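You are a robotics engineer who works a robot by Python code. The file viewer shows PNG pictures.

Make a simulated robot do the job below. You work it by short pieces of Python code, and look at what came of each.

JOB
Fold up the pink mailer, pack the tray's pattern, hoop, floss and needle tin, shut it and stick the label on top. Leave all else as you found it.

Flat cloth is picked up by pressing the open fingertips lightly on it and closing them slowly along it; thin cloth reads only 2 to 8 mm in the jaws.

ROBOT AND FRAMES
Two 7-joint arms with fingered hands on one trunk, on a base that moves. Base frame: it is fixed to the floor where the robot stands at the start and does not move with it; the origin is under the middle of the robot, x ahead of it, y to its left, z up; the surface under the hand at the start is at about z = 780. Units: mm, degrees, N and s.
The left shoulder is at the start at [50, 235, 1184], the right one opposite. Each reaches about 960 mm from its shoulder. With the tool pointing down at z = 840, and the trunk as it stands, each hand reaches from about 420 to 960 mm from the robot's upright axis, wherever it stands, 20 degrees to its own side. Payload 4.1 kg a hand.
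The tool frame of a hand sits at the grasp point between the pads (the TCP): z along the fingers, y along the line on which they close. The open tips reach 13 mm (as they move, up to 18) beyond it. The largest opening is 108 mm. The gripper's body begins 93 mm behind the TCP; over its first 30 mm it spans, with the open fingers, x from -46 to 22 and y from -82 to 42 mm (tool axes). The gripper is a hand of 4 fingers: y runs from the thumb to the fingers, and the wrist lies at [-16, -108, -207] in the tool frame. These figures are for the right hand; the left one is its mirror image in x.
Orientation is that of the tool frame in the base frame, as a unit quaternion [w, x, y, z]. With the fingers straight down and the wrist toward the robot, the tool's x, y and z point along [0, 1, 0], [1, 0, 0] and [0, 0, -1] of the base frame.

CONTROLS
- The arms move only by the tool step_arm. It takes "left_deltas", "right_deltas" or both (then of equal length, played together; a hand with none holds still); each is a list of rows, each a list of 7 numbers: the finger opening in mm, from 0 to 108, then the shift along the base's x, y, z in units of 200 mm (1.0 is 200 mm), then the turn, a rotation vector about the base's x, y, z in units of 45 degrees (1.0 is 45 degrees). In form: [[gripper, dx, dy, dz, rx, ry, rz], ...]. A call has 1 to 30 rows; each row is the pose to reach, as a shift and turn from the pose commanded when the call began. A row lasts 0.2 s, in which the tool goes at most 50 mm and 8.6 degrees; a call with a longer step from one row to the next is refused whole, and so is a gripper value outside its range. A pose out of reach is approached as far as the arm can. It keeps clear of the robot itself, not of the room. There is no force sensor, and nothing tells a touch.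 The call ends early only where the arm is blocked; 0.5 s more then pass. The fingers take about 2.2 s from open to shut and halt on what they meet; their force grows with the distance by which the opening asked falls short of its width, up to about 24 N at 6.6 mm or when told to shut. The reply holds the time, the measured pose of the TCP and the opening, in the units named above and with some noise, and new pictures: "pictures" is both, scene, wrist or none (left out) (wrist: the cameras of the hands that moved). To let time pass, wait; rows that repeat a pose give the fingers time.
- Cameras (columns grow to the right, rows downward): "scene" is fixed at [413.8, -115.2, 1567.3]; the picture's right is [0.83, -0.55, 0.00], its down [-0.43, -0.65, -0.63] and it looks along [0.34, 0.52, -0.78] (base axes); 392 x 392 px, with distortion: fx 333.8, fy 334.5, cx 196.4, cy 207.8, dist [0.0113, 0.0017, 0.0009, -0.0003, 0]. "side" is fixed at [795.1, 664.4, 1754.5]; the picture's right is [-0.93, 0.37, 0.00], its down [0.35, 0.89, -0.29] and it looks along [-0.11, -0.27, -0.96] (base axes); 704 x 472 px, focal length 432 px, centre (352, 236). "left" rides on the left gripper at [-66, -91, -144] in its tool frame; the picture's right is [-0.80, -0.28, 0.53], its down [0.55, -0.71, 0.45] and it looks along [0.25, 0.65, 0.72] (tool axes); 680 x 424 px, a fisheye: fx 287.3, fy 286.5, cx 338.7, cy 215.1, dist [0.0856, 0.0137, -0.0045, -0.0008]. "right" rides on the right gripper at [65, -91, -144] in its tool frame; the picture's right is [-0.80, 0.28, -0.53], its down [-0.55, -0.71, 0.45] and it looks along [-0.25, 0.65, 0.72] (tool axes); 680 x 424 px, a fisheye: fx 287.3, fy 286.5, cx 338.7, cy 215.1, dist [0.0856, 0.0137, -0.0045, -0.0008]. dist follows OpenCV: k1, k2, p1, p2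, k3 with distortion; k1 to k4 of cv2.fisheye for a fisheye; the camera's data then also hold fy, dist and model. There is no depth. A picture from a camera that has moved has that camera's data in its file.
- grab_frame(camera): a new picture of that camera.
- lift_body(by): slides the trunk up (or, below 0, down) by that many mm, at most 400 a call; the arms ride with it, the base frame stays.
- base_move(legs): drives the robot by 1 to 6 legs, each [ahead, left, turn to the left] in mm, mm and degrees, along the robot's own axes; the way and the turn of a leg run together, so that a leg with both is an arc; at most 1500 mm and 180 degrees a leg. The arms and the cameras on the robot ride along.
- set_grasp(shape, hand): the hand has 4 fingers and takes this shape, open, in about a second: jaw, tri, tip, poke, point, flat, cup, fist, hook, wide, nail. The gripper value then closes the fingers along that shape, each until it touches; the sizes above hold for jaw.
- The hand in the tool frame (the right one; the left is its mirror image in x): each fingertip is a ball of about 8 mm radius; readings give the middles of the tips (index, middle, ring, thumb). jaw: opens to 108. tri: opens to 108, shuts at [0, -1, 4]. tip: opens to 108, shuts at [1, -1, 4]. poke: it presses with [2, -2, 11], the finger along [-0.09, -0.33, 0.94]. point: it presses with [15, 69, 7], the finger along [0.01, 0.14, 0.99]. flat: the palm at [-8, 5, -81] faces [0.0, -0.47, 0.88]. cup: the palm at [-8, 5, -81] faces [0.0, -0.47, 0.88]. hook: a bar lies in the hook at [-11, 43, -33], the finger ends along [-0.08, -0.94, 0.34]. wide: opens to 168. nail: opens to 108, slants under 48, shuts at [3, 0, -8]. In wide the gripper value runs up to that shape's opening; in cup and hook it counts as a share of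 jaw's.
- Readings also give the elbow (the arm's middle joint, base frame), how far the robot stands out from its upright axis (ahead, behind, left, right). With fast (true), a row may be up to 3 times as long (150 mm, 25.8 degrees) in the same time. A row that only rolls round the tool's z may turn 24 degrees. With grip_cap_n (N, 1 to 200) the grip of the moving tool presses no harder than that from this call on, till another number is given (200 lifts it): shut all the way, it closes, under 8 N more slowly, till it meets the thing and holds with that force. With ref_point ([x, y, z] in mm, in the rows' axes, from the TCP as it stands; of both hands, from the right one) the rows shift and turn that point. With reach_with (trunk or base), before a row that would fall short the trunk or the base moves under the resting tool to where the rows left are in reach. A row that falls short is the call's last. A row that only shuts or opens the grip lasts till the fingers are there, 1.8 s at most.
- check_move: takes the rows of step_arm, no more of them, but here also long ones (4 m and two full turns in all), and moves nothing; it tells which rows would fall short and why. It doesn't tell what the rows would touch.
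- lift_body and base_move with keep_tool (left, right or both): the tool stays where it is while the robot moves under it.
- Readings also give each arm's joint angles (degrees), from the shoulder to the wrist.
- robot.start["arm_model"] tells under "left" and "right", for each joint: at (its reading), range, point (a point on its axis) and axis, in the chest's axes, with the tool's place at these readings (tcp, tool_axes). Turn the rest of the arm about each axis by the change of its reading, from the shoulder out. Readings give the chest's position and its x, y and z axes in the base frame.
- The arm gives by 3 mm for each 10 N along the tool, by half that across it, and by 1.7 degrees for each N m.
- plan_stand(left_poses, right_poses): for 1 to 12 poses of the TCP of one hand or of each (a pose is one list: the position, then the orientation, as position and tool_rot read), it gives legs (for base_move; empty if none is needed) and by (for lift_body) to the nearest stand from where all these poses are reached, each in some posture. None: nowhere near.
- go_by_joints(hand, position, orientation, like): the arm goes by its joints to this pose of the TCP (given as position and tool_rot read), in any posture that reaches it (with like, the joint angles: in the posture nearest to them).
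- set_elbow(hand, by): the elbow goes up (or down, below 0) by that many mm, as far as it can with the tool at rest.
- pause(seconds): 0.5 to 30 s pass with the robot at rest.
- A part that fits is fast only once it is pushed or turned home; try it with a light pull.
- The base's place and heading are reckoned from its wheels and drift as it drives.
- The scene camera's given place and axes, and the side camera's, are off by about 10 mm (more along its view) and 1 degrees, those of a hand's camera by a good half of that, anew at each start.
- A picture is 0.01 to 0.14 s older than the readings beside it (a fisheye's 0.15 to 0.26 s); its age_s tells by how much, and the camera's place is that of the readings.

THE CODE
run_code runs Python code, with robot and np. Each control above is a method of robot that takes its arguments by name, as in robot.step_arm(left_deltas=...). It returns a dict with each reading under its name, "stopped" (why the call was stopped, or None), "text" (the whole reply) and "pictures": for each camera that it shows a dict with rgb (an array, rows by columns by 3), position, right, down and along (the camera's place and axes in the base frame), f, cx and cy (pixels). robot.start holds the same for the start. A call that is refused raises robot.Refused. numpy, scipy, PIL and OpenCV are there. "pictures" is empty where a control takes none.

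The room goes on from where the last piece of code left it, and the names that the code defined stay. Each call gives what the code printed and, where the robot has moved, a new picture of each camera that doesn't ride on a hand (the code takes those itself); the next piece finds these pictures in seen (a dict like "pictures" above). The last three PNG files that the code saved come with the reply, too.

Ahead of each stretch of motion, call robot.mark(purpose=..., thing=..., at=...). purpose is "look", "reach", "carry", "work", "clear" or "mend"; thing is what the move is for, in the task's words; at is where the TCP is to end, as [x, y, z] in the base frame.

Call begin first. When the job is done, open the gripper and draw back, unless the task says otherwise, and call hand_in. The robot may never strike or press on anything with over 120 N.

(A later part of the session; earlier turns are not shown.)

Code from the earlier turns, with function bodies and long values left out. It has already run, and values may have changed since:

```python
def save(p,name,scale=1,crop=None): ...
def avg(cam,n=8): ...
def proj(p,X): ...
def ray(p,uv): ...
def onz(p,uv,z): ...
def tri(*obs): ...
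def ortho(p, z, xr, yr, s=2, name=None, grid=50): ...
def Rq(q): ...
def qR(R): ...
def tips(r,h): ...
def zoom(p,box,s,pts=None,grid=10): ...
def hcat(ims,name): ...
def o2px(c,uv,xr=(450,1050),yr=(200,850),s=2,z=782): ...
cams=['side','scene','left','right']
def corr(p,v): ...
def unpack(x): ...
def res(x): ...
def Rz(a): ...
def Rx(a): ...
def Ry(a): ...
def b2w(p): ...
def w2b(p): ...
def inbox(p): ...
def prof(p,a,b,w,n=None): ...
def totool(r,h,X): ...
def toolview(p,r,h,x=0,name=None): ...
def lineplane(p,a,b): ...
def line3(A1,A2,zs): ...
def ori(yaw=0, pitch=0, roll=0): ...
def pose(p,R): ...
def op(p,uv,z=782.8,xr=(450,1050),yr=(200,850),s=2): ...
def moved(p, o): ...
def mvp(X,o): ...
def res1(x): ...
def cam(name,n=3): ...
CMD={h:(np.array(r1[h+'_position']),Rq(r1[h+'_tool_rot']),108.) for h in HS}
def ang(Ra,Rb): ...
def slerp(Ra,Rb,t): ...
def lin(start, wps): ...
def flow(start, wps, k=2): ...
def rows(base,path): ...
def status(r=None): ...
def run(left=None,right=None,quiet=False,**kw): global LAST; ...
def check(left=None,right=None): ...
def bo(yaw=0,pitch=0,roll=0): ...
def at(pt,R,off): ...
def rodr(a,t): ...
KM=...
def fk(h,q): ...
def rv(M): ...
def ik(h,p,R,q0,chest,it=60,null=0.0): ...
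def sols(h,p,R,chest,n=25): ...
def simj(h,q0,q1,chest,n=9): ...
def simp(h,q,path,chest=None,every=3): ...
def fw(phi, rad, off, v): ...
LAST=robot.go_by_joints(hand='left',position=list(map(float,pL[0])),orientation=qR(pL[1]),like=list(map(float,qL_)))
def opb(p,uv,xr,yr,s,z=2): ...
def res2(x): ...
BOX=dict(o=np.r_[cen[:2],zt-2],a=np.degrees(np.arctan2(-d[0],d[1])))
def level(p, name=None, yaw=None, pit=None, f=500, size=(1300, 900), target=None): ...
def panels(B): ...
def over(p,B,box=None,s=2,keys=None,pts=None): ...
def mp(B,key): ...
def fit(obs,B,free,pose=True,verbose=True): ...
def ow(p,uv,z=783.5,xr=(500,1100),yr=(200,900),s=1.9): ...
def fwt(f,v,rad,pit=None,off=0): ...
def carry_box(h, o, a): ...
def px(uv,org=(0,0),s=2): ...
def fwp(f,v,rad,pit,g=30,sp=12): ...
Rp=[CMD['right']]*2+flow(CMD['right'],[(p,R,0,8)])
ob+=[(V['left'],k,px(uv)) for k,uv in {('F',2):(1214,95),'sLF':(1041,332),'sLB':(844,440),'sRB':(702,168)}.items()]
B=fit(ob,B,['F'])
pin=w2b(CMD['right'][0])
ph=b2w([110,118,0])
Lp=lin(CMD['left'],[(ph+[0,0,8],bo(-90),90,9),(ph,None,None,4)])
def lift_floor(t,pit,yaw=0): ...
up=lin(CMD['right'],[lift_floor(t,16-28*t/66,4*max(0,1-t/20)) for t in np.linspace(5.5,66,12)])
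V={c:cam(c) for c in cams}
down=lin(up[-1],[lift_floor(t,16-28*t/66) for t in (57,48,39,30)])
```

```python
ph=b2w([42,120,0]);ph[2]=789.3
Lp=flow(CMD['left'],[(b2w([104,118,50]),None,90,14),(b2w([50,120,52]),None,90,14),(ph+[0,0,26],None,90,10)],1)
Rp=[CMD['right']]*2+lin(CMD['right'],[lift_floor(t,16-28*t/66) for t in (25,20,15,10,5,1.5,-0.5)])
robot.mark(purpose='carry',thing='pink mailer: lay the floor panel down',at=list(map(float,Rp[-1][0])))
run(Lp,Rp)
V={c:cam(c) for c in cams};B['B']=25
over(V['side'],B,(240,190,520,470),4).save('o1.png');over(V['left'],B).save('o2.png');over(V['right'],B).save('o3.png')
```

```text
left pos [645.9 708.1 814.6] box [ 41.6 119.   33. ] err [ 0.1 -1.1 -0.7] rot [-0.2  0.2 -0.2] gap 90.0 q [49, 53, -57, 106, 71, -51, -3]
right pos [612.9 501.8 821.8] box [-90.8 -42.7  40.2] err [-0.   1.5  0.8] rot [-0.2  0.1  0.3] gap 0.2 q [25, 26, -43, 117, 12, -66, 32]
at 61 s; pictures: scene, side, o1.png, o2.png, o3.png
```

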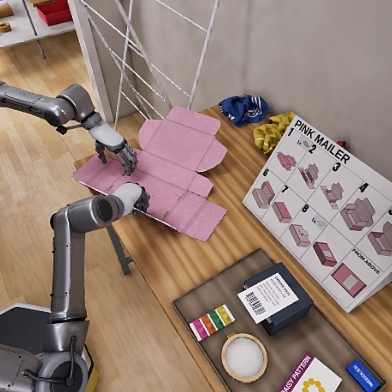

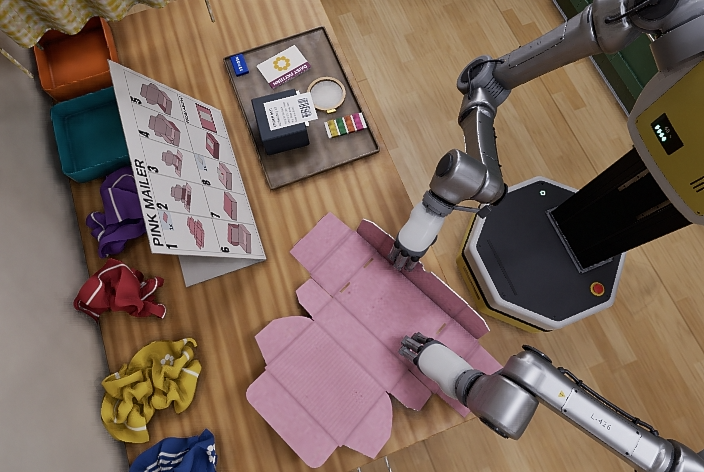

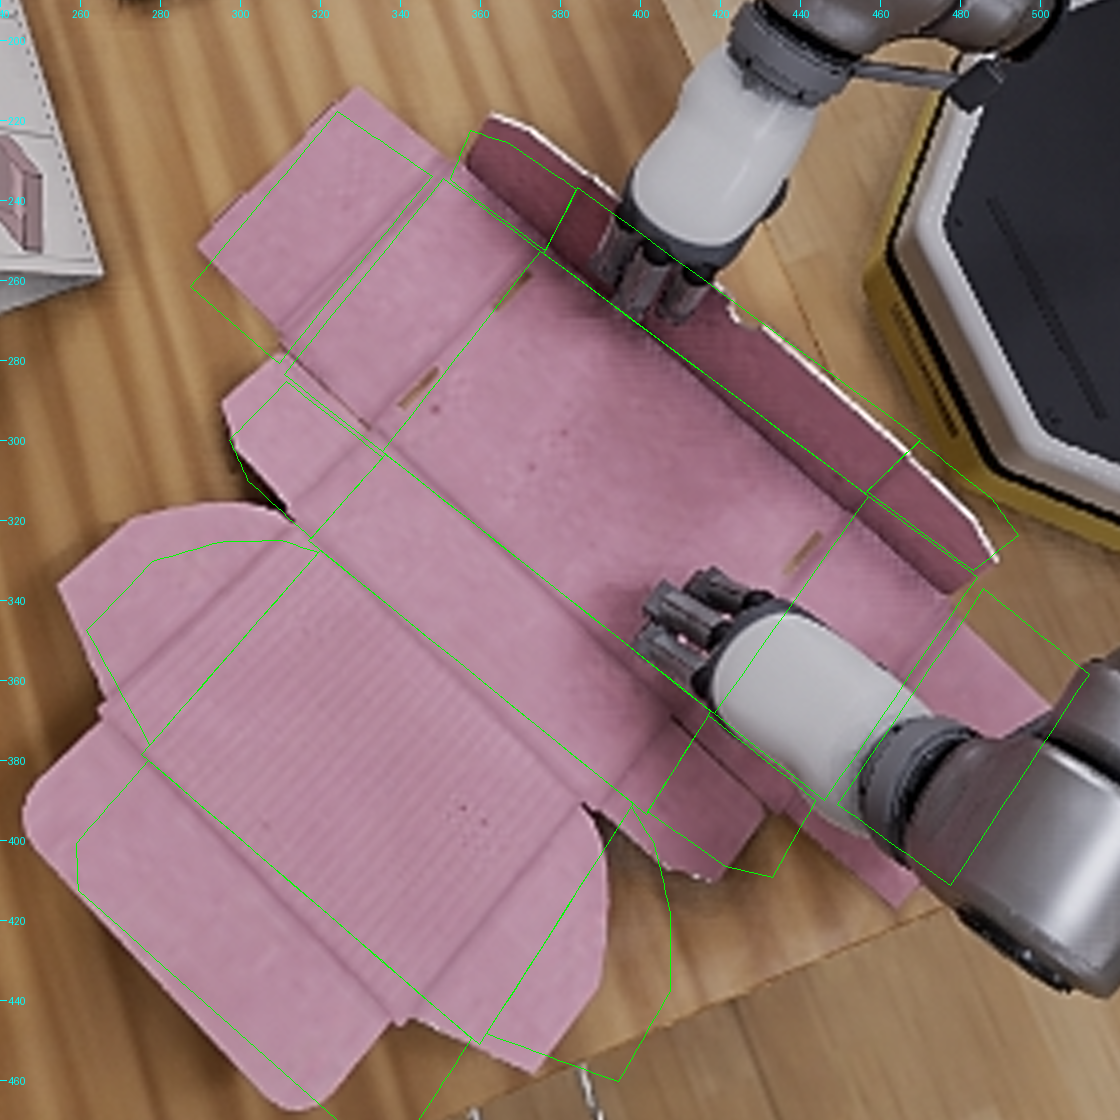

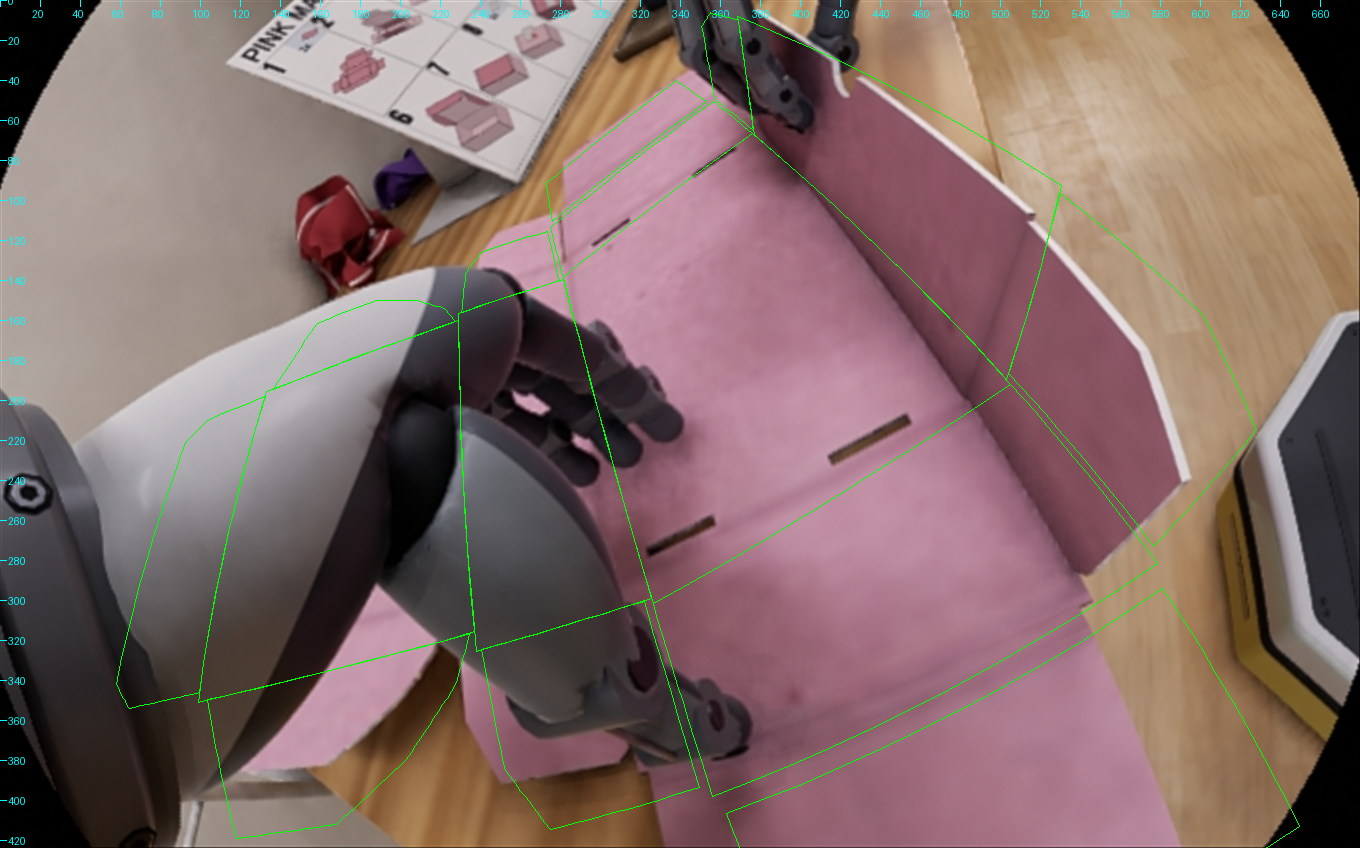

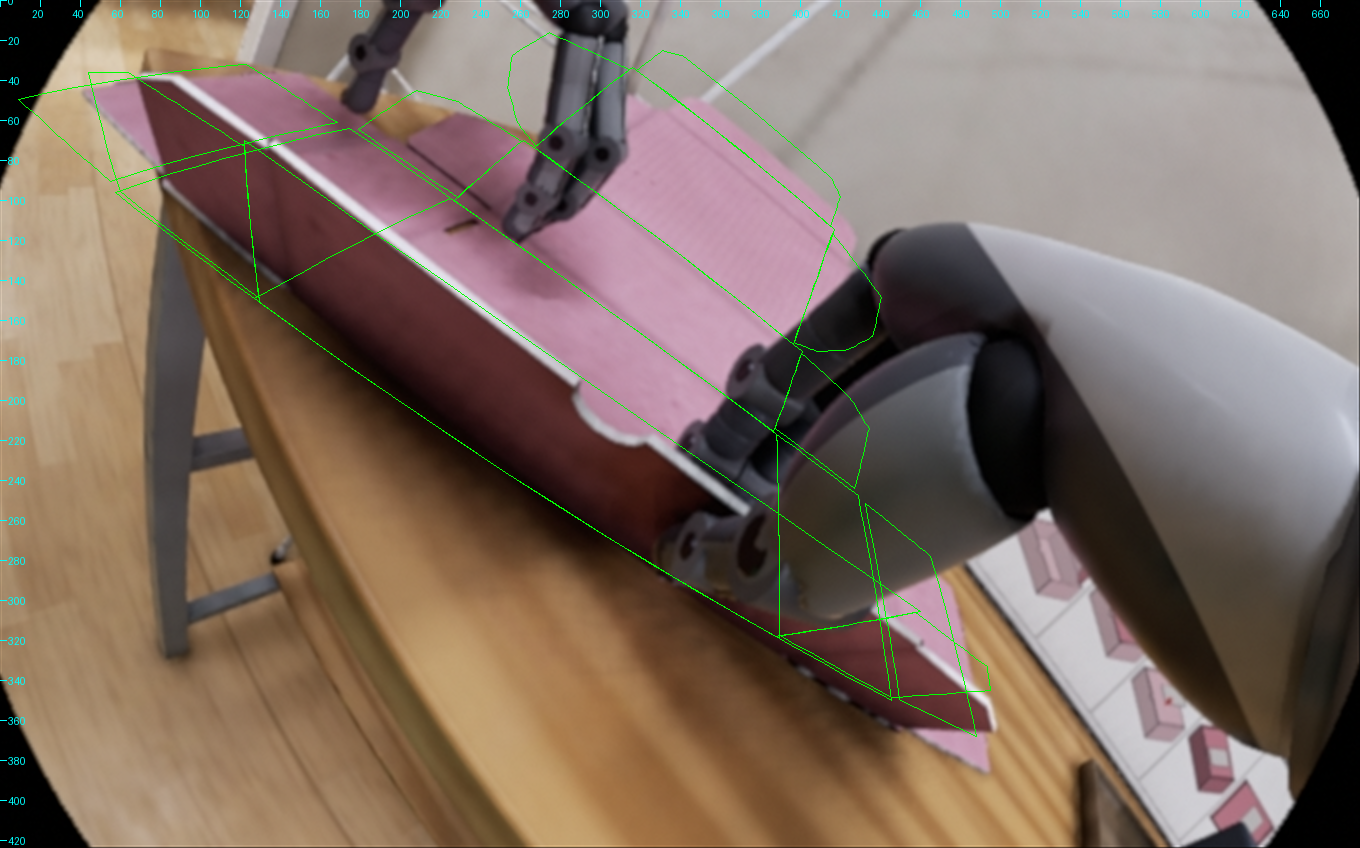

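```python
ob=[(V['side'],k,px(uv,(240,190),4)) for k,uv in {'sRB':(419,388),'sRF':(514,290),'sLF':(803,553),('iR',1):(360,86),('iR',2):(197,244),('dR',4):(58,585),('dL',4):(537,1073),('iL',2):(899,908)}.items()]
ob+=[(V['left'],k,px(uv)) for k,uv in {('F',2):(1032,215),'sLF':(870,440),'sLB':(681,536),'sRB':(611,232),('eBL',2):(502,783)}.items()]
ob+=[(V['right'],k,px(uv)) for k,uv in {('eBL',2):(455,115),('iR',1):(990,772),('F',2):(271,143)}.items()]
B=fit(ob,B,['F','B'])
def bw(phi,rad,off,v):   # point by the back wall folded by phi; off toward its outer face
    c,s=np.cos(np.radians(phi)),np.sin(np.radians(phi))
    return np.array([74+rad*c+off*s,v,1.2+rad*s-off*c])
def Rb(R): return Rz(BOX['a'])@R
def backR(phi,p,gam=0):
    # left hand against the outer face of the back wall
    return Rb(Ry(180-phi)@ori(-90+gam,p))
for gam in(-20,20): print(gam,w2b(BOX['o']+backR(90,35,gam)@[16,-108,-207]))
thc=np.array([-1,-9,3.])
def bwp(f,rad,v,p,gam,off=10,fo=None,sp=16):
    R=backR(fo or f,p,gam);return (at(b2w(bw(f,rad,off,v)),R,thc),R,0,sp)
```

```text
{'o': array([677. , 578.7, 781.6]), 'a': np.float64(24.99621153268417)} {'F': 65.0, 'B': 20.0} 
res [ 0.4 -0.4 -0.6 -0.5  0.4 -0.1 -1.4 -0.3 -0.5  0.8 -0.1 -0.7 -2.1 -0.1 -1.2  0.9  0.3 -0.6  1.4 -0.6  1.3  0.1 -0.4 -0.1  2.   0.9  0.6 -2.7 -2.6 -0.2 -0.3
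 -1.4]
-20 [107.6 189.2 -85.9]
20 [107.6 200.2  55.8]
at 61 s; pictures: none, as the robot has not moved
```

```python
HG={0:dict(i=[(9,29,-85),(9,35,-39),(9,23,-12),(9,8,4)],m=[(-10,32,-80),(-10,44,-35),(-10,26,-10),(-10,8,4)],r=[(-30,30,-85),(-29,40,-40),(-28,25,-14),(-28,8,0)],t=[(5,-32,-100),(3,-40,-53),(2,-26,-17),(1,-9,3)]),
60:dict(i=[(9,29,-85),(9,46,-42),(9,44,-14),(9,37,4)],m=[(-10,32,-80),(-10,59,-42),(-10,50,-13),(-10,37,4)],r=[(-30,30,-85),(-29,53,-45),(-28,48,-17),(-28,38,0)],t=[(5,-32,-100),(1,-51,-55),(-2,-49,-20),(-4,-38,3)]),
108:dict(i=[(9,29,-85),(9,47,-39),(9,55,-14),(9,61,4)],m=[(-10,32,-80),(-10,63,-45),(-10,66,-16),(-10,62,4)],r=[(-30,30,-85),(-29,57,-46),(-28,62,-20),(-28,62,0)],t=[(5,-32,-100),(0,-50,-55),(-4,-57,-20),(-7,-61,2)])}
def balls(h,g):
    ks=[0,60,108];out=[];nm=[]
    for f in 'imrt':
        J=np.array([[np.interp(g,ks,[HG[k][f][j][c] for k in ks]) for c in range(3)] for j in range(4)])
        rr=[15,11,9.5,8] if f=='t' else [10,9.5,8.5,8]
        for j in range(3):
            for t in(0,.33,.67): out.append(np.r_[J[j]*(1-t)+J[j+1]*t,rr[j]*(1-t)+rr[j+1]*t]);nm.append(f+str(j))
        out.append(np.r_[J[3],8]);nm.append(f+'tip')
    for t in np.linspace(0,1,6):
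        for x in(-30,-12,6): out.append([x,20-70*t,-90-45*t,17]);nm.append('palm')
    out+=[[-16,-70,-156,37],[-16,-108,-207,58],[68,-99,-154,24],[40,-85,-158,9]];nm+=['flange','wrist','camera','bracket']
    o=np.array(out,float)
    if h=='left':o[:,0]*=-1
    return o,nm
def wballs(h,x):
    o,nm=balls(h,x[2]);return x[0]+o[:,:3]@x[1].T,o[:,3],nm
def dpoly(Q,P_):
    n=np.cross(P_[1]-P_[0],P_[2]-P_[1]);n/=np.linalg.norm(n);h=(Q-P_[0])@n;ins=np.ones(len(Q),bool);de=np.full(len(Q),1e9)
    for a,b in zip(P_,np.roll(P_,-1,0)):
        e=b-a;ins&=np.cross(e,Q-a)@n>=0;t=np.clip((Q-a)@e/(e@e),0,1);de=np.minimum(de,np.linalg.norm(Q-a-t[:,None]*e,axis=1))
    return np.where(ins,abs(h),de)
def clear(h,x,B,other=None,lim=6,tag=''):
    Q,r,nm=wballs(h,x);Qb=w2b(Q);out=[]
    for k,P_ in panels(B).items():
        d=dpoly(Qb,P_)-r-1.2;i=d.argmin()
        if d[i]<lim: out.append('%s:%s %.0f'%(k,nm[i],d[i]))
    dx=np.maximum(np.maximum(538-Q[:,0],Q[:,1]-855),0);d=np.hypot(dx,np.maximum(Q[:,2]-781.5,0))-r;i=d.argmin()
    if d[i]<lim: out.append('TABLE:%s %.0f'%(nm[i],d[i]))
    if other is not None:
        Q2,r2,nm2=wballs('left' if h=='right' else 'right',other);D=np.linalg.norm(Q[:,None]-Q2[None],axis=2)-r[:,None]-r2[None];i,j=np.unravel_index(D.argmin(),D.shape)
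        if D[i,j]<lim+15: out.append('HAND:%s-%s %.0f'%(nm[i],nm2[j],D[i,j]))
    print(tag,'; '.join(out))
def reach(h,x,q=None):
    chest=np.array(LAST['chest position']);q,e,pts=ik(h,x[0],x[1],LAST[h+'_joint angles'] if q is None else q,chest,60,0.3)
    lo,hi=KM[h]['rng'].T
    return 'd=%.0f e=%.3f q=%s'%(np.linalg.norm(pts[5]-pts[1]),e,np.round(q).astype(int).tolist())
for fo,p,gam in[(90,60,20),(90,70,25),(120,55,15),(150,50,0),(180,48,0),(180,48,25),(60,70,20)]:
    R=backR(fo,p,gam)
    Q,r,nm=wballs('left',(np.zeros(3),R,0));z=785-(Q[:,2]-r).min()
    for v in(135,):
        x=(b2w([240,v,z-781.6]),R,0);clear('left',x,B,tag=str((fo,p,gam,round(z)))+reach('left',x))
for f,rad,v,p,gam in[(60,150,120,50,15),(90,70,70,38,20),(120,60,60,35,10),(160,58,60,35,0)]:
    x=bwp(f,rad,v,p,gam,fo=max(f,90));clear('left',x,dict(B,B=f,F=175),tag=str(f)+reach('left',x))
```

```text
(90, 60, 20, 821)d=719 e=0.125 q=[55, 26, 5, 26, 89, -69, -1] dL:t1 -6; TABLE:rtip 4
(90, 70, 25, 820)d=714 e=0.000 q=[48, 30, -13, 43, 94, -52, 13] dL:t1 -10; TABLE:rtip 4
(120, 55, 15, 814)d=718 e=0.128 q=[54, 24, 15, 25, 88, -70, -34] dL:i1 2; TABLE:rtip 4
(150, 50, 0, 807)d=723 e=0.250 q=[52, 22, 25, 30, 89, -84, -64] dL:i1 -9
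(180, 48, 0, 802)d=728 e=0.143 q=[64, 28, 22, 2, 89, -81, -108] dL:m1 -9; TABLE:t2 4
(180, 48, 25, 802)d=689 e=0.001 q=[36, 22, 4, 59, 95, -46, -75] dL:m1 -9; TABLE:t2 4
(60, 70, 20, 837)d=725 e=0.071 q=[52, 27, -2, 34, 88, -69, 35] dL:ttip -7; TABLE:r1 4
60d=706 e=0.000 q=[48, 31, -7, 49, 103, -72, 14] dL:t2 -5
90d=707 e=0.000 q=[49, 26, -16, 48, 104, -76, 14] B:ttip 1; lid:ttip 1
120d=668 e=0.000 q=[40, 28, -17, 67, 102, -66, -7] B:ttip 1; lid:t2 6
160d=613 e=0.001 q=[32, 33, -24, 86, 99, -52, -37] B:ttip 1
at 61 s; pictures: none, as the robot has not moved
```

```python
robot.mark(purpose='reach',thing='pink mailer lid (lower the trunk for reach)',at=list(map(float,CMD['left'][0])))
LAST=robot.lift_body(by=-120,keep_tool='both');print(LAST['stopped'],LAST['time_s'],LAST['chest position']);status()
for fo,p,gam in[(120,55,15),(110,58,18)]:
    x=(b2w([240,135,33]),backR(fo,p,gam),0);print(reach('left',x))
print(reach('left',bwp(90,70,70,38,20)))
```

```text
None 63.2 [6.3, 548.4, 1051.7]
left pos [644.9 710.3 816. ] box [ 26.5 132.8  34.4] err [-0.9  1.1  0.7] rot [-0.   0.1  0.1] gap 90.0 q [57, 59, -52, 112, 80, -60, 1]
right pos [611.6 500.7 821.9] box [-92.2 -43.1  40.3] err [-1.3  0.4  0.9] rot [-0.1  0.1  0.1] gap 0.0 q [36, 28, -38, 126, 22, -82, 35]
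d=718 e=0.000 q=[55, 31, 0, 40, 98, -67, -16]
d=711 e=0.000 q=[52, 33, -5, 46, 98, -63, -2]
d=671 e=0.000 q=[50, 34, -17, 66, 107, -74, 31]
at 63 s; pictures: scene, side
```

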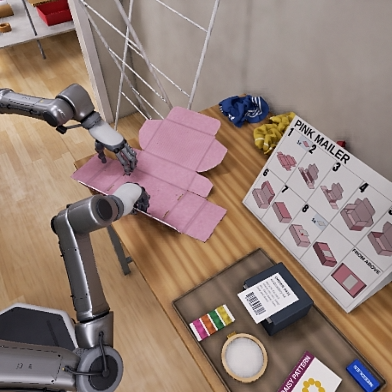

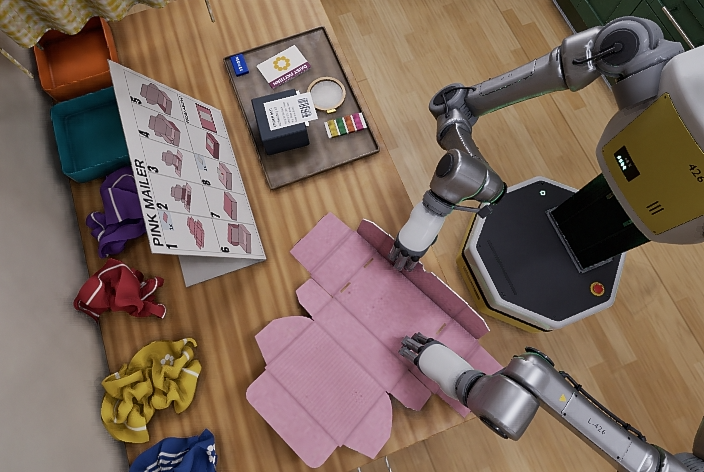

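```python
ph=b2w([44,124,0]);ph[2]=789.3
Lp=lin(CMD['left'],[(ph+[0,0,8],bo(-90),90,10),(ph,None,None,4)])
th=np.array([-1,-23,3.])
seq=[(60,-20,52,16),(66,8,54,16),(80,14,55,12),(95,14,55,8),(110,14,55,3),(125,14,55,0),(140,14,54,2),(153,14,53,8),(165,14,52,15),(175,14,50,22)]
w=[fwp(f,v,r_,p_,sp=(20 if f<70 else 9)) for f,v,r_,p_ in seq]
for s_,x in zip(seq,w): clear('right',x,dict(B,F=max(s_[0],65)),Lp[-1],tag=str(s_))
clear('left',Lp[-1],dict(B,F=176))
Rp=[CMD['right']]*2+lin(CMD['right'],[(None,None,15),(None,None,30)]+w)
check(Lp,Rp)
```

```text
(60, -20, 52, 16) F:ttip 5
(66, 8, 54, 16) F:ttip 1
(80, 14, 55, 12) F:ttip 1
(95, 14, 55, 8) F:ttip 1
(110, 14, 55, 3) F:ttip 1
(125, 14, 55, 0) F:ttip 1
(140, 14, 54, 2) F:ttip 0
(153, 14, 53, 8) F:ttip 0
(165, 14, 52, 15) F:ttip 0
(175, 14, 50, 22) floor:ttip 4; F:ttip -0
 floor:itip -7; B:rtip -2; oL:ttip -5; TABLE:itip -4
22 rows: every row is in reach
left fingertips at the last pose, as now bent (base frame): [[678.0, 658.0, 785.0], [695.0, 666.0, 785.0], [712.0, 673.0, 789.0], [647.0, 759.0, 786.0]]
right fingertips at the last pose, as now bent (base frame): [[670.0, 601.0, 807.0], [676.0, 585.0, 808.0], [680.0, 567.0, 811.0], [660.0, 589.0, 802.0]]
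at 63 s; pictures: scene, side
```

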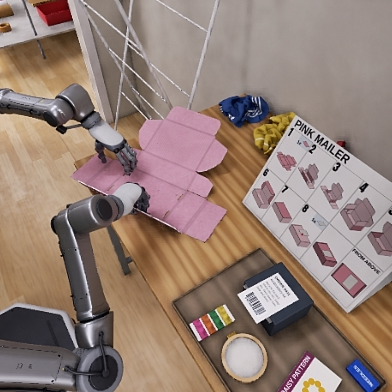

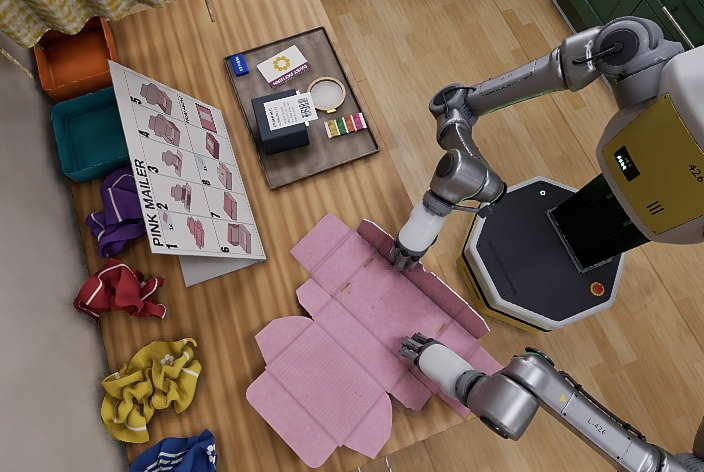

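```python
ph=b2w([40,124,0]);ph[2]=789.3
Lp=lin(CMD['left'],[(ph+[0,0,8],bo(-90),90,10),(ph,None,None,4)])
robot.mark(purpose='work',thing='pink mailer: fold the front wall flat',at=list(map(float,Rp[-1][0])))
run(Lp,Rp)
V={c:cam(c) for c in cams};B['F']=172
over(V['side'],B,(240,190,520,470),4).save('o1.png');over(V['left'],B).save('o2.png');over(V['right'],B).save('o3.png');print(w2b(tips(LAST,'right')))
```

```text
left pos [660.5 708.7 795.8] box [ 40.  124.7  14.2] err [-0.3  0.7  6.5] rot [-0.7 -0.9  0.1] gap 92.1 q [57, 56, -52, 106, 84, -58, -9]
right pos [662.1 589.9 819.4] box [-8.7 16.4 37.8] err [-4.1 -0.4 11.6] rot [-0.3  0.8  0.3] gap 31.2 q [42, 16, -44, 111, 8, -76, 41]
[[ 14.7  25.5  43. ]
 [ 14.7   6.9  41.3]
 [ 14.2 -11.1  46.4]
 [-26.9  14.9  29.2]]
at 68 s; pictures: scene, side, o1.png, o2.png, o3.png
```

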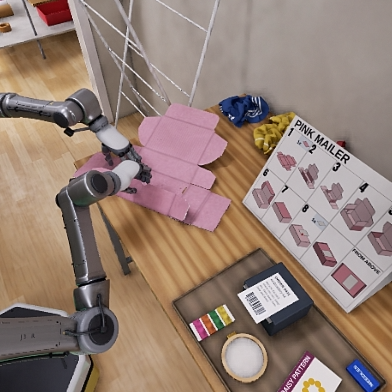

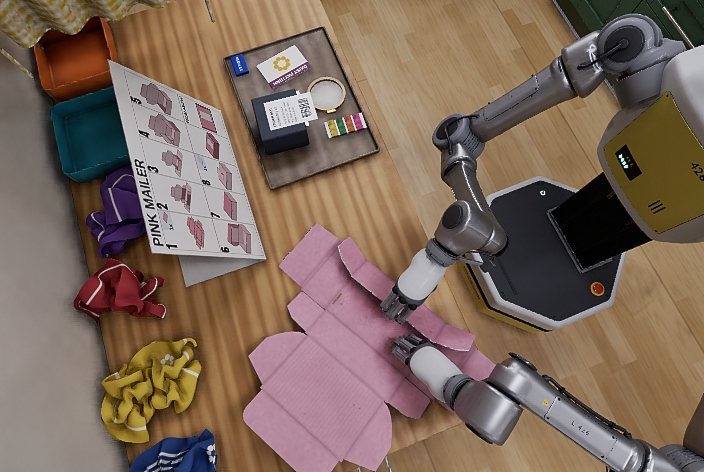

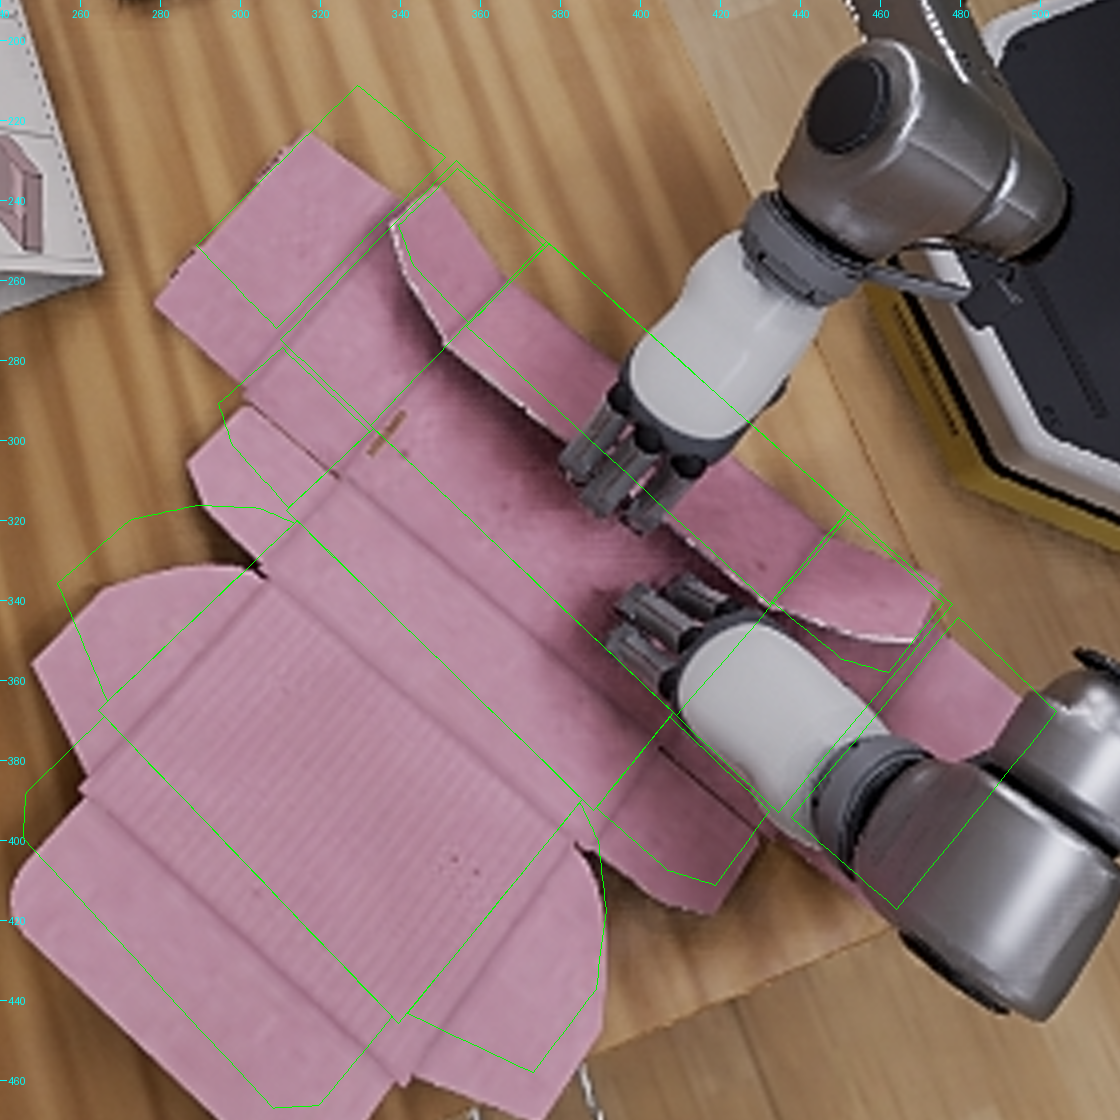

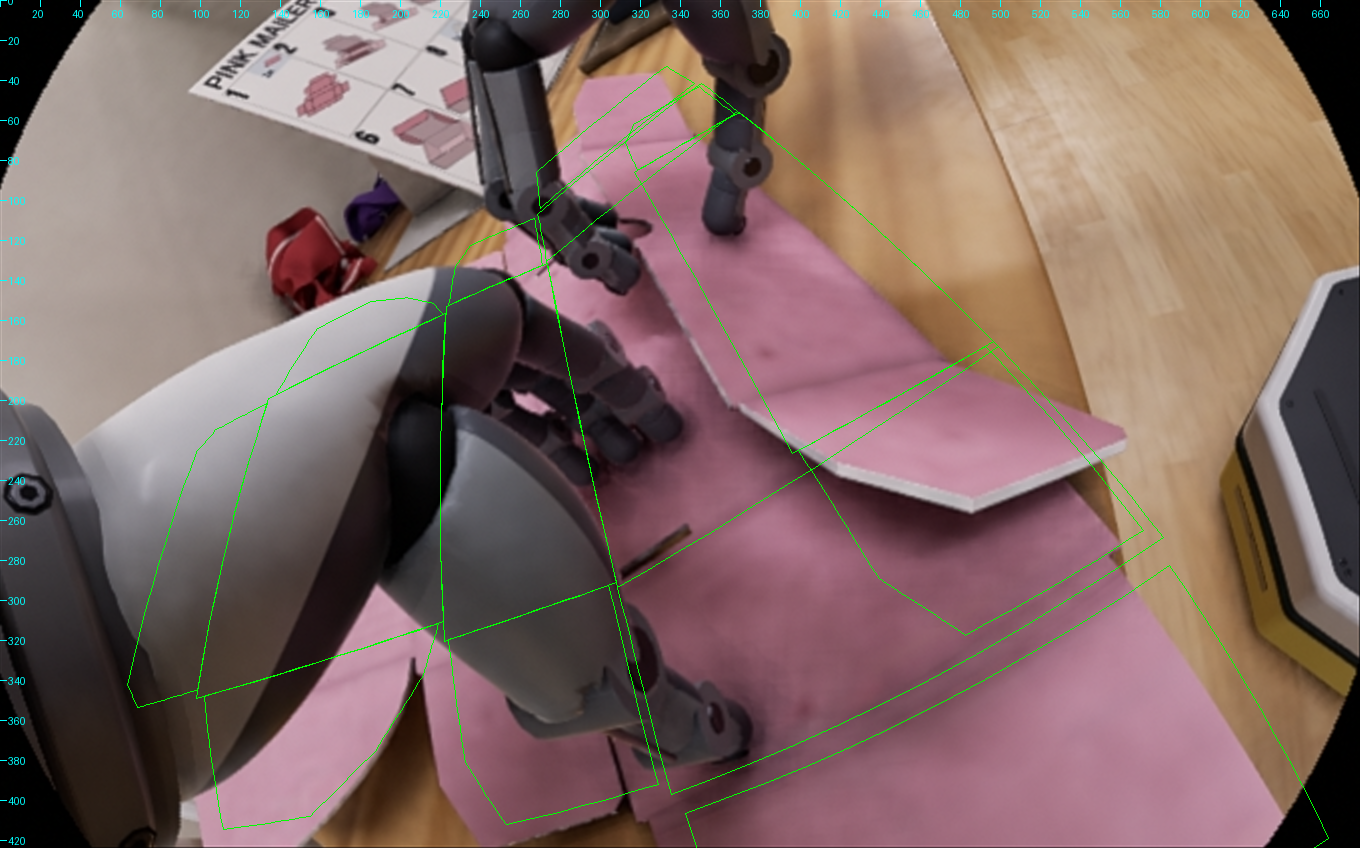

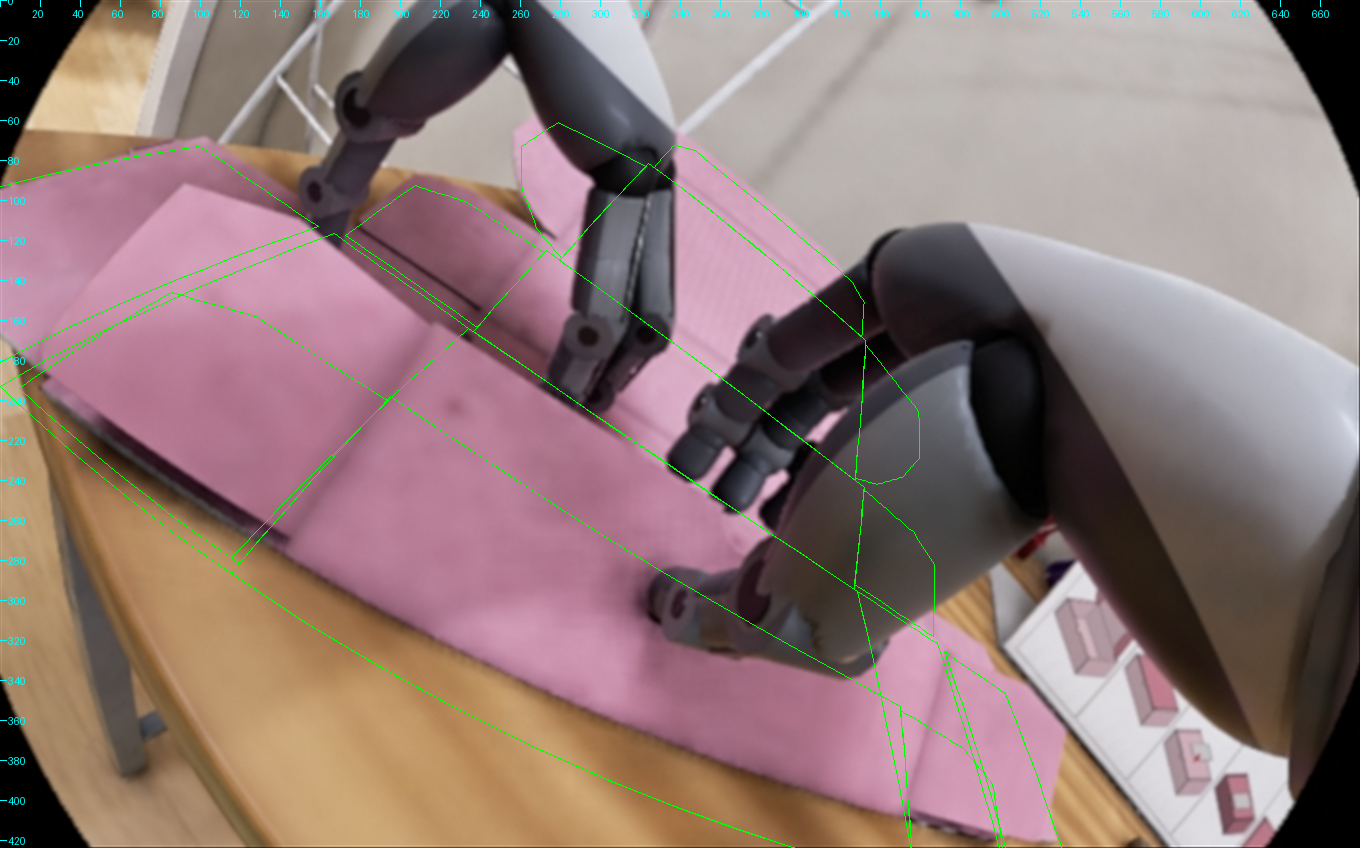

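```python
ob=[(V['side'],k,px(uv,(240,190),4)) for k,uv in {'sRB':(387,434),('iR',1):(308,132),('iR',2):(154,303),('dR',4):(32,664),('F',1):(446,345),('F',2):(768,604),('eFR',2):(391,224),('eFL',2):(915,641),('eBL',2):(714,913),('eBR',2):(187,463)}.items()]
ob+=[(V['left'],k,px(uv)) for k,uv in {('F',2):(732,405),('eFL',2):(972,506),('eFL',1):(1126,440),'sLB':(650,555)}.items()]
ob+=[(V['right'],k,px(uv)) for k,uv in {('F',2):(436,321),('eFL',2):(185,183),('F',3):(290,546),('iL',2):(207,137)}.items()]
B=fit(ob,dict(B,F=145,eFL=-25,eFR=-25),['F','B','eFL','eFR']);print(w2b(tips(LAST,'right')),w2b(tips(LAST,'left')))
```

```text
{'o': array([697.9, 589.2, 781.6]), 'a': np.float64(29.000271989790136)} {'F': 145.8, 'B': 17.7, 'eFL': -23.3, 'eFR': -26.1} 
res [-0.2 -1.7 -2.  -1.2 -1.1 -0.1  0.7 -0.5 -2.  -2.4  2.6  1.1 -0.7 -1.8 -1.5 -0.4 -0.2  0.7 -1.4  0.4  0.5  2.   0.1  1.4  3.5  0.3  2.4  0.3  0.6 -1.2  1.5
 -2.8 -0.5 -1.4 -3.3  1.6]
[[ -6.9  25.4  43. ]
 [ -8.2   6.9  41.3]
 [-10.  -11.   46.4]
 [-49.1  17.8  29.2]] [[ 13.1  71.3  11.1]
 [ 31.1  66.8  11.6]
 [ 49.2  68.2  15.9]
 [ 34.9 175.4  10.8]]
at 68 s; pictures: none, as the robot has not moved
```

```python
def mind(h,x,B,keys):
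    Q,r,nm=wballs(h,x);Qb=w2b(Q);Pn=panels(B)
    return min((dpoly(Qb,Pn[k])-r-1.2).min() for k in keys)
def touch(h,x,dirw,B,keys,gap=0,back=60):
    p=x[0]-dirw*back
    for i in range(60):
        d=mind(h,(p,x[1],x[2]),B,keys)-gap
        if d<0.2:break
        p=p+dirw*min(d,10)
    return (p,)+tuple(x[1:])
def bwt(f,rad,v,p,gam,fo=None,sp=18,gap=0):
    x=bwp(f,rad,v,p,gam,fo=fo,sp=sp);n=b2w(bw(f,rad,0,v))-b2w(bw(f,rad,1,v))
    return touch('left',x,n,dict(B,B=f),['B','lid','dL','eBL'],gap)
thR=np.array([1,-9,3.])
Rhold=bo(0,50);tipR=b2w(fw(146,41,9.5,18))
Rh=(at(tipR,Rhold,thR),Rhold,0)
clear('right',Rh,dict(B,B=136,F=146),tag='R hold')
Re=backR(115,62,18);Q,r,nm=wballs('left',(np.zeros(3),Re,0));zl=785-(Q[:,2]-r).min()-781.6
ent=[(b2w([240,v,zl]),Re,0) for v in(205,170,150,130)]
for x in ent: clear('left',x,B,tag='entry '+reach('left',x))
seq=[(32,168,125,60,18,112),(46,160,115,56,18,106),(60,140,102,50,18,100),(74,112,88,44,19,98),(88,82,74,39,19,100),(101,64,66,36,16,106),(113,60,64,35,12,115),(125,60,64,35,8,125),(137,60,64,35,4,137)]
sw=[bwt(*s_) for s_ in seq]
for s_,x in zip(seq,sw): clear('left',x,dict(B,B=s_[0]),Rh,tag=str(s_[0])+' '+str(w2b(x[0]))+reach('left',x))
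```

```text
R hold F:ttip 0; lid:m1 -0
entry d=688 e=0.000 q=[42, 39, -1, 59, 99, -57, -1] 
entry d=691 e=0.000 q=[44, 36, -3, 58, 98, -55, -1] dL:i2 -0
entry d=693 e=0.000 q=[45, 35, -5, 57, 97, -53, 0] dL:i2 -2; TABLE:rtip 4
entry d=696 e=0.000 q=[47, 34, -6, 55, 96, -52, 0] dL:i1 -5; TABLE:rtip 4
32 [240.1 123.5  69.2]d=696 e=0.000 q=[50, 36, -9, 55, 97, -55, 6] dL:t1 0
46 [212.7 112.9  99.5]d=685 e=0.000 q=[51, 38, -13, 60, 98, -58, 18] dL:t1 -0
60 [167.5  99.  113.7]d=672 e=0.000 q=[51, 39, -15, 66, 101, -63, 27] dL:t2 0
74 [125.2  84.2 104.3]d=662 e=0.000 q=[50, 39, -17, 70, 103, -65, 31] lid:t2 1; dL:t2 -0
88 [94.4 69.5 81.6]d=658 e=0.000 q=[49, 37, -19, 71, 104, -67, 29] B:ttip 5; lid:ttip 0; dL:t2 3
101 [78.9 61.  65.5]d=657 e=0.000 q=[48, 35, -18, 72, 103, -67, 21] B:ttip -0; lid:t2 2
113 [66.8 58.7 61.3]d=645 e=0.000 q=[46, 35, -18, 76, 103, -64, 14] B:ttip -0; lid:t2 5
125 [54.4 58.5 58.5]d=629 e=0.000 q=[43, 36, -18, 81, 102, -61, 6] B:ttip -0; lid:t2 5
137 [42.6 58.4 53.5]d=613 e=0.000 q=[41, 37, -19, 86, 101, -57, -4] B:ttip -0; lid:ttip 5
at 68 s; pictures: none, as the robot has not moved
```

```python
nrm=b2w(fw(146,41,0,18))-b2w(fw(146,41,1,18))
Rh2=(Rh[0]+np.array([0,0,-6.])+nrm*0.5,Rh[1],0)
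# keep the thumb tip on the wall while closing and leaning back
tip0=CMD['right'][0]+CMD['right'][1]@th;tip1=Rh2[0]+Rh2[1]@thR
Rp=[]
for t in np.linspace(0,1,8)[1:]:
    R=slerp(CMD['right'][1],Rhold,t);s_=np.clip((t-0.3)/0.7,0,1);Rp.append((at(tip0*(1-t)+tip1*t,R,th*(1-s_)+thR*s_),R,30*(1-s_)))
robot.mark(purpose='work',thing='pink mailer: hold it by the front wall',at=list(map(float,Rp[-1][0])))
check(None,Rp);run(None,Rp);print(w2b(tips(LAST,'right')))
Lp=flow(CMD['left'],[(b2w([48,132,50]),bo(-90,4),80,14),(b2w([110,200,85]),slerp(bo(-90),Re,.35),45,30),(b2w([205,235,62]),slerp(bo(-90),Re,.8),10,30),(ent[0][0],Re,0,20)])
for x in Lp[::2]: clear('left',x,B,CMD['right'],tag=str(w2b(x[0])))
check(Lp+lin(Lp[-1],ent[1:]+sw))
```

```text
7 rows: every row is in reach
right fingertips at the last pose, as now bent (base frame): [[665.0, 601.0, 832.0], [674.0, 584.0, 831.0], [680.0, 567.0, 835.0], [643.0, 578.0, 800.0]]
left pos [662.5 707.6 795.5] box [ 26.5 120.7  13.9] err [ 1.7 -0.4  6.2] rot [-0.7 -0.7  0.1] gap 90.0 q [57, 56, -52, 106, 84, -58, -9]
right pos [652.4 583.8 821.1] box [-42.4  17.3  39.5] err [-0.9 -0.1  5.3] rot [ 0.2 -0.1  0.2] gap 24.9 q [24, 16, -43, 110, -21, -38, 46]
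[[-23.9  25.3  52.6]
 [-21.9   8.1  53.7]
 [-32.1  -9.8  50.2]
 [-46.1  19.3  37.8]]
[ 30.9 124.4  18.3] floor:itip 5; oL:ttip 5
[ 42.9 130.4  39.3] 
[ 64.1 149.9  58.6] 
[ 94.7 182.4  75.4] 
[129.2 206.4  79.6] 
[167.  221.   71.2] 
[202.2 228.6  60.2] 
[228.3 215.   43.1] 
42 rows: every row is in reach
left fingertips at the last pose, as now bent (base frame): [[740.0, 628.0, 858.0], [752.0, 634.0, 846.0], [764.0, 645.0, 836.0], [668.0, 687.0, 809.0]]
at 70 s; pictures: scene, side
```

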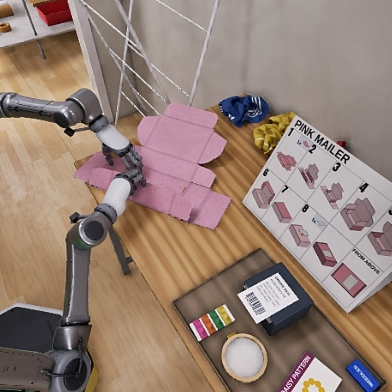

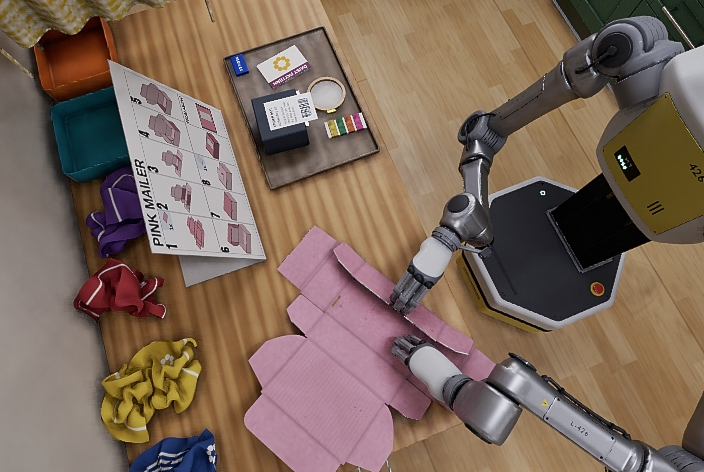

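```python
robot.mark(purpose='reach',thing='pink mailer lid',at=list(map(float,Lp[-1][0])))
run(Lp,[CMD['right']])
print(LAST['right_fingertips'],LAST['left_fingertips'])
V={c:cam(c) for c in cams}
over(V['side'],B,(240,190,520,470),4).save('o1.png');over(V['left'],B).save('o2.png');over(V['right'],B).save('o3.png')
```

```text
left pos [807.1 883.2 815.2] box [238.1 204.2  33.6] err [-1.3 -1.6 -0. ] rot [ 0.1 -0.1  0.1] gap 0.1 q [44, 51, -25, 61, 125, -44, -7]
right pos [652.4 584.  821.2] box [-42.3  17.5  39.6] err [-0.9  0.1  5.4] rot [0.1 0.  0. ] gap 22.7 q [24, 16, -43, 110, -21, -38, 46]
[[7.9, 21.9, 5.8], [-9.3, 24.0, 6.6], [-28.0, 12.9, 0.1], [1.9, -2.9, -1.5]] [[-10.7, 5.0, 5.3], [10.5, -1.2, 1.7], [27.8, 3.8, 0.2], [-3.3, 0.1, 1.4]]
at 75 s; pictures: scene, side, o1.png, o2.png, o3.png
```

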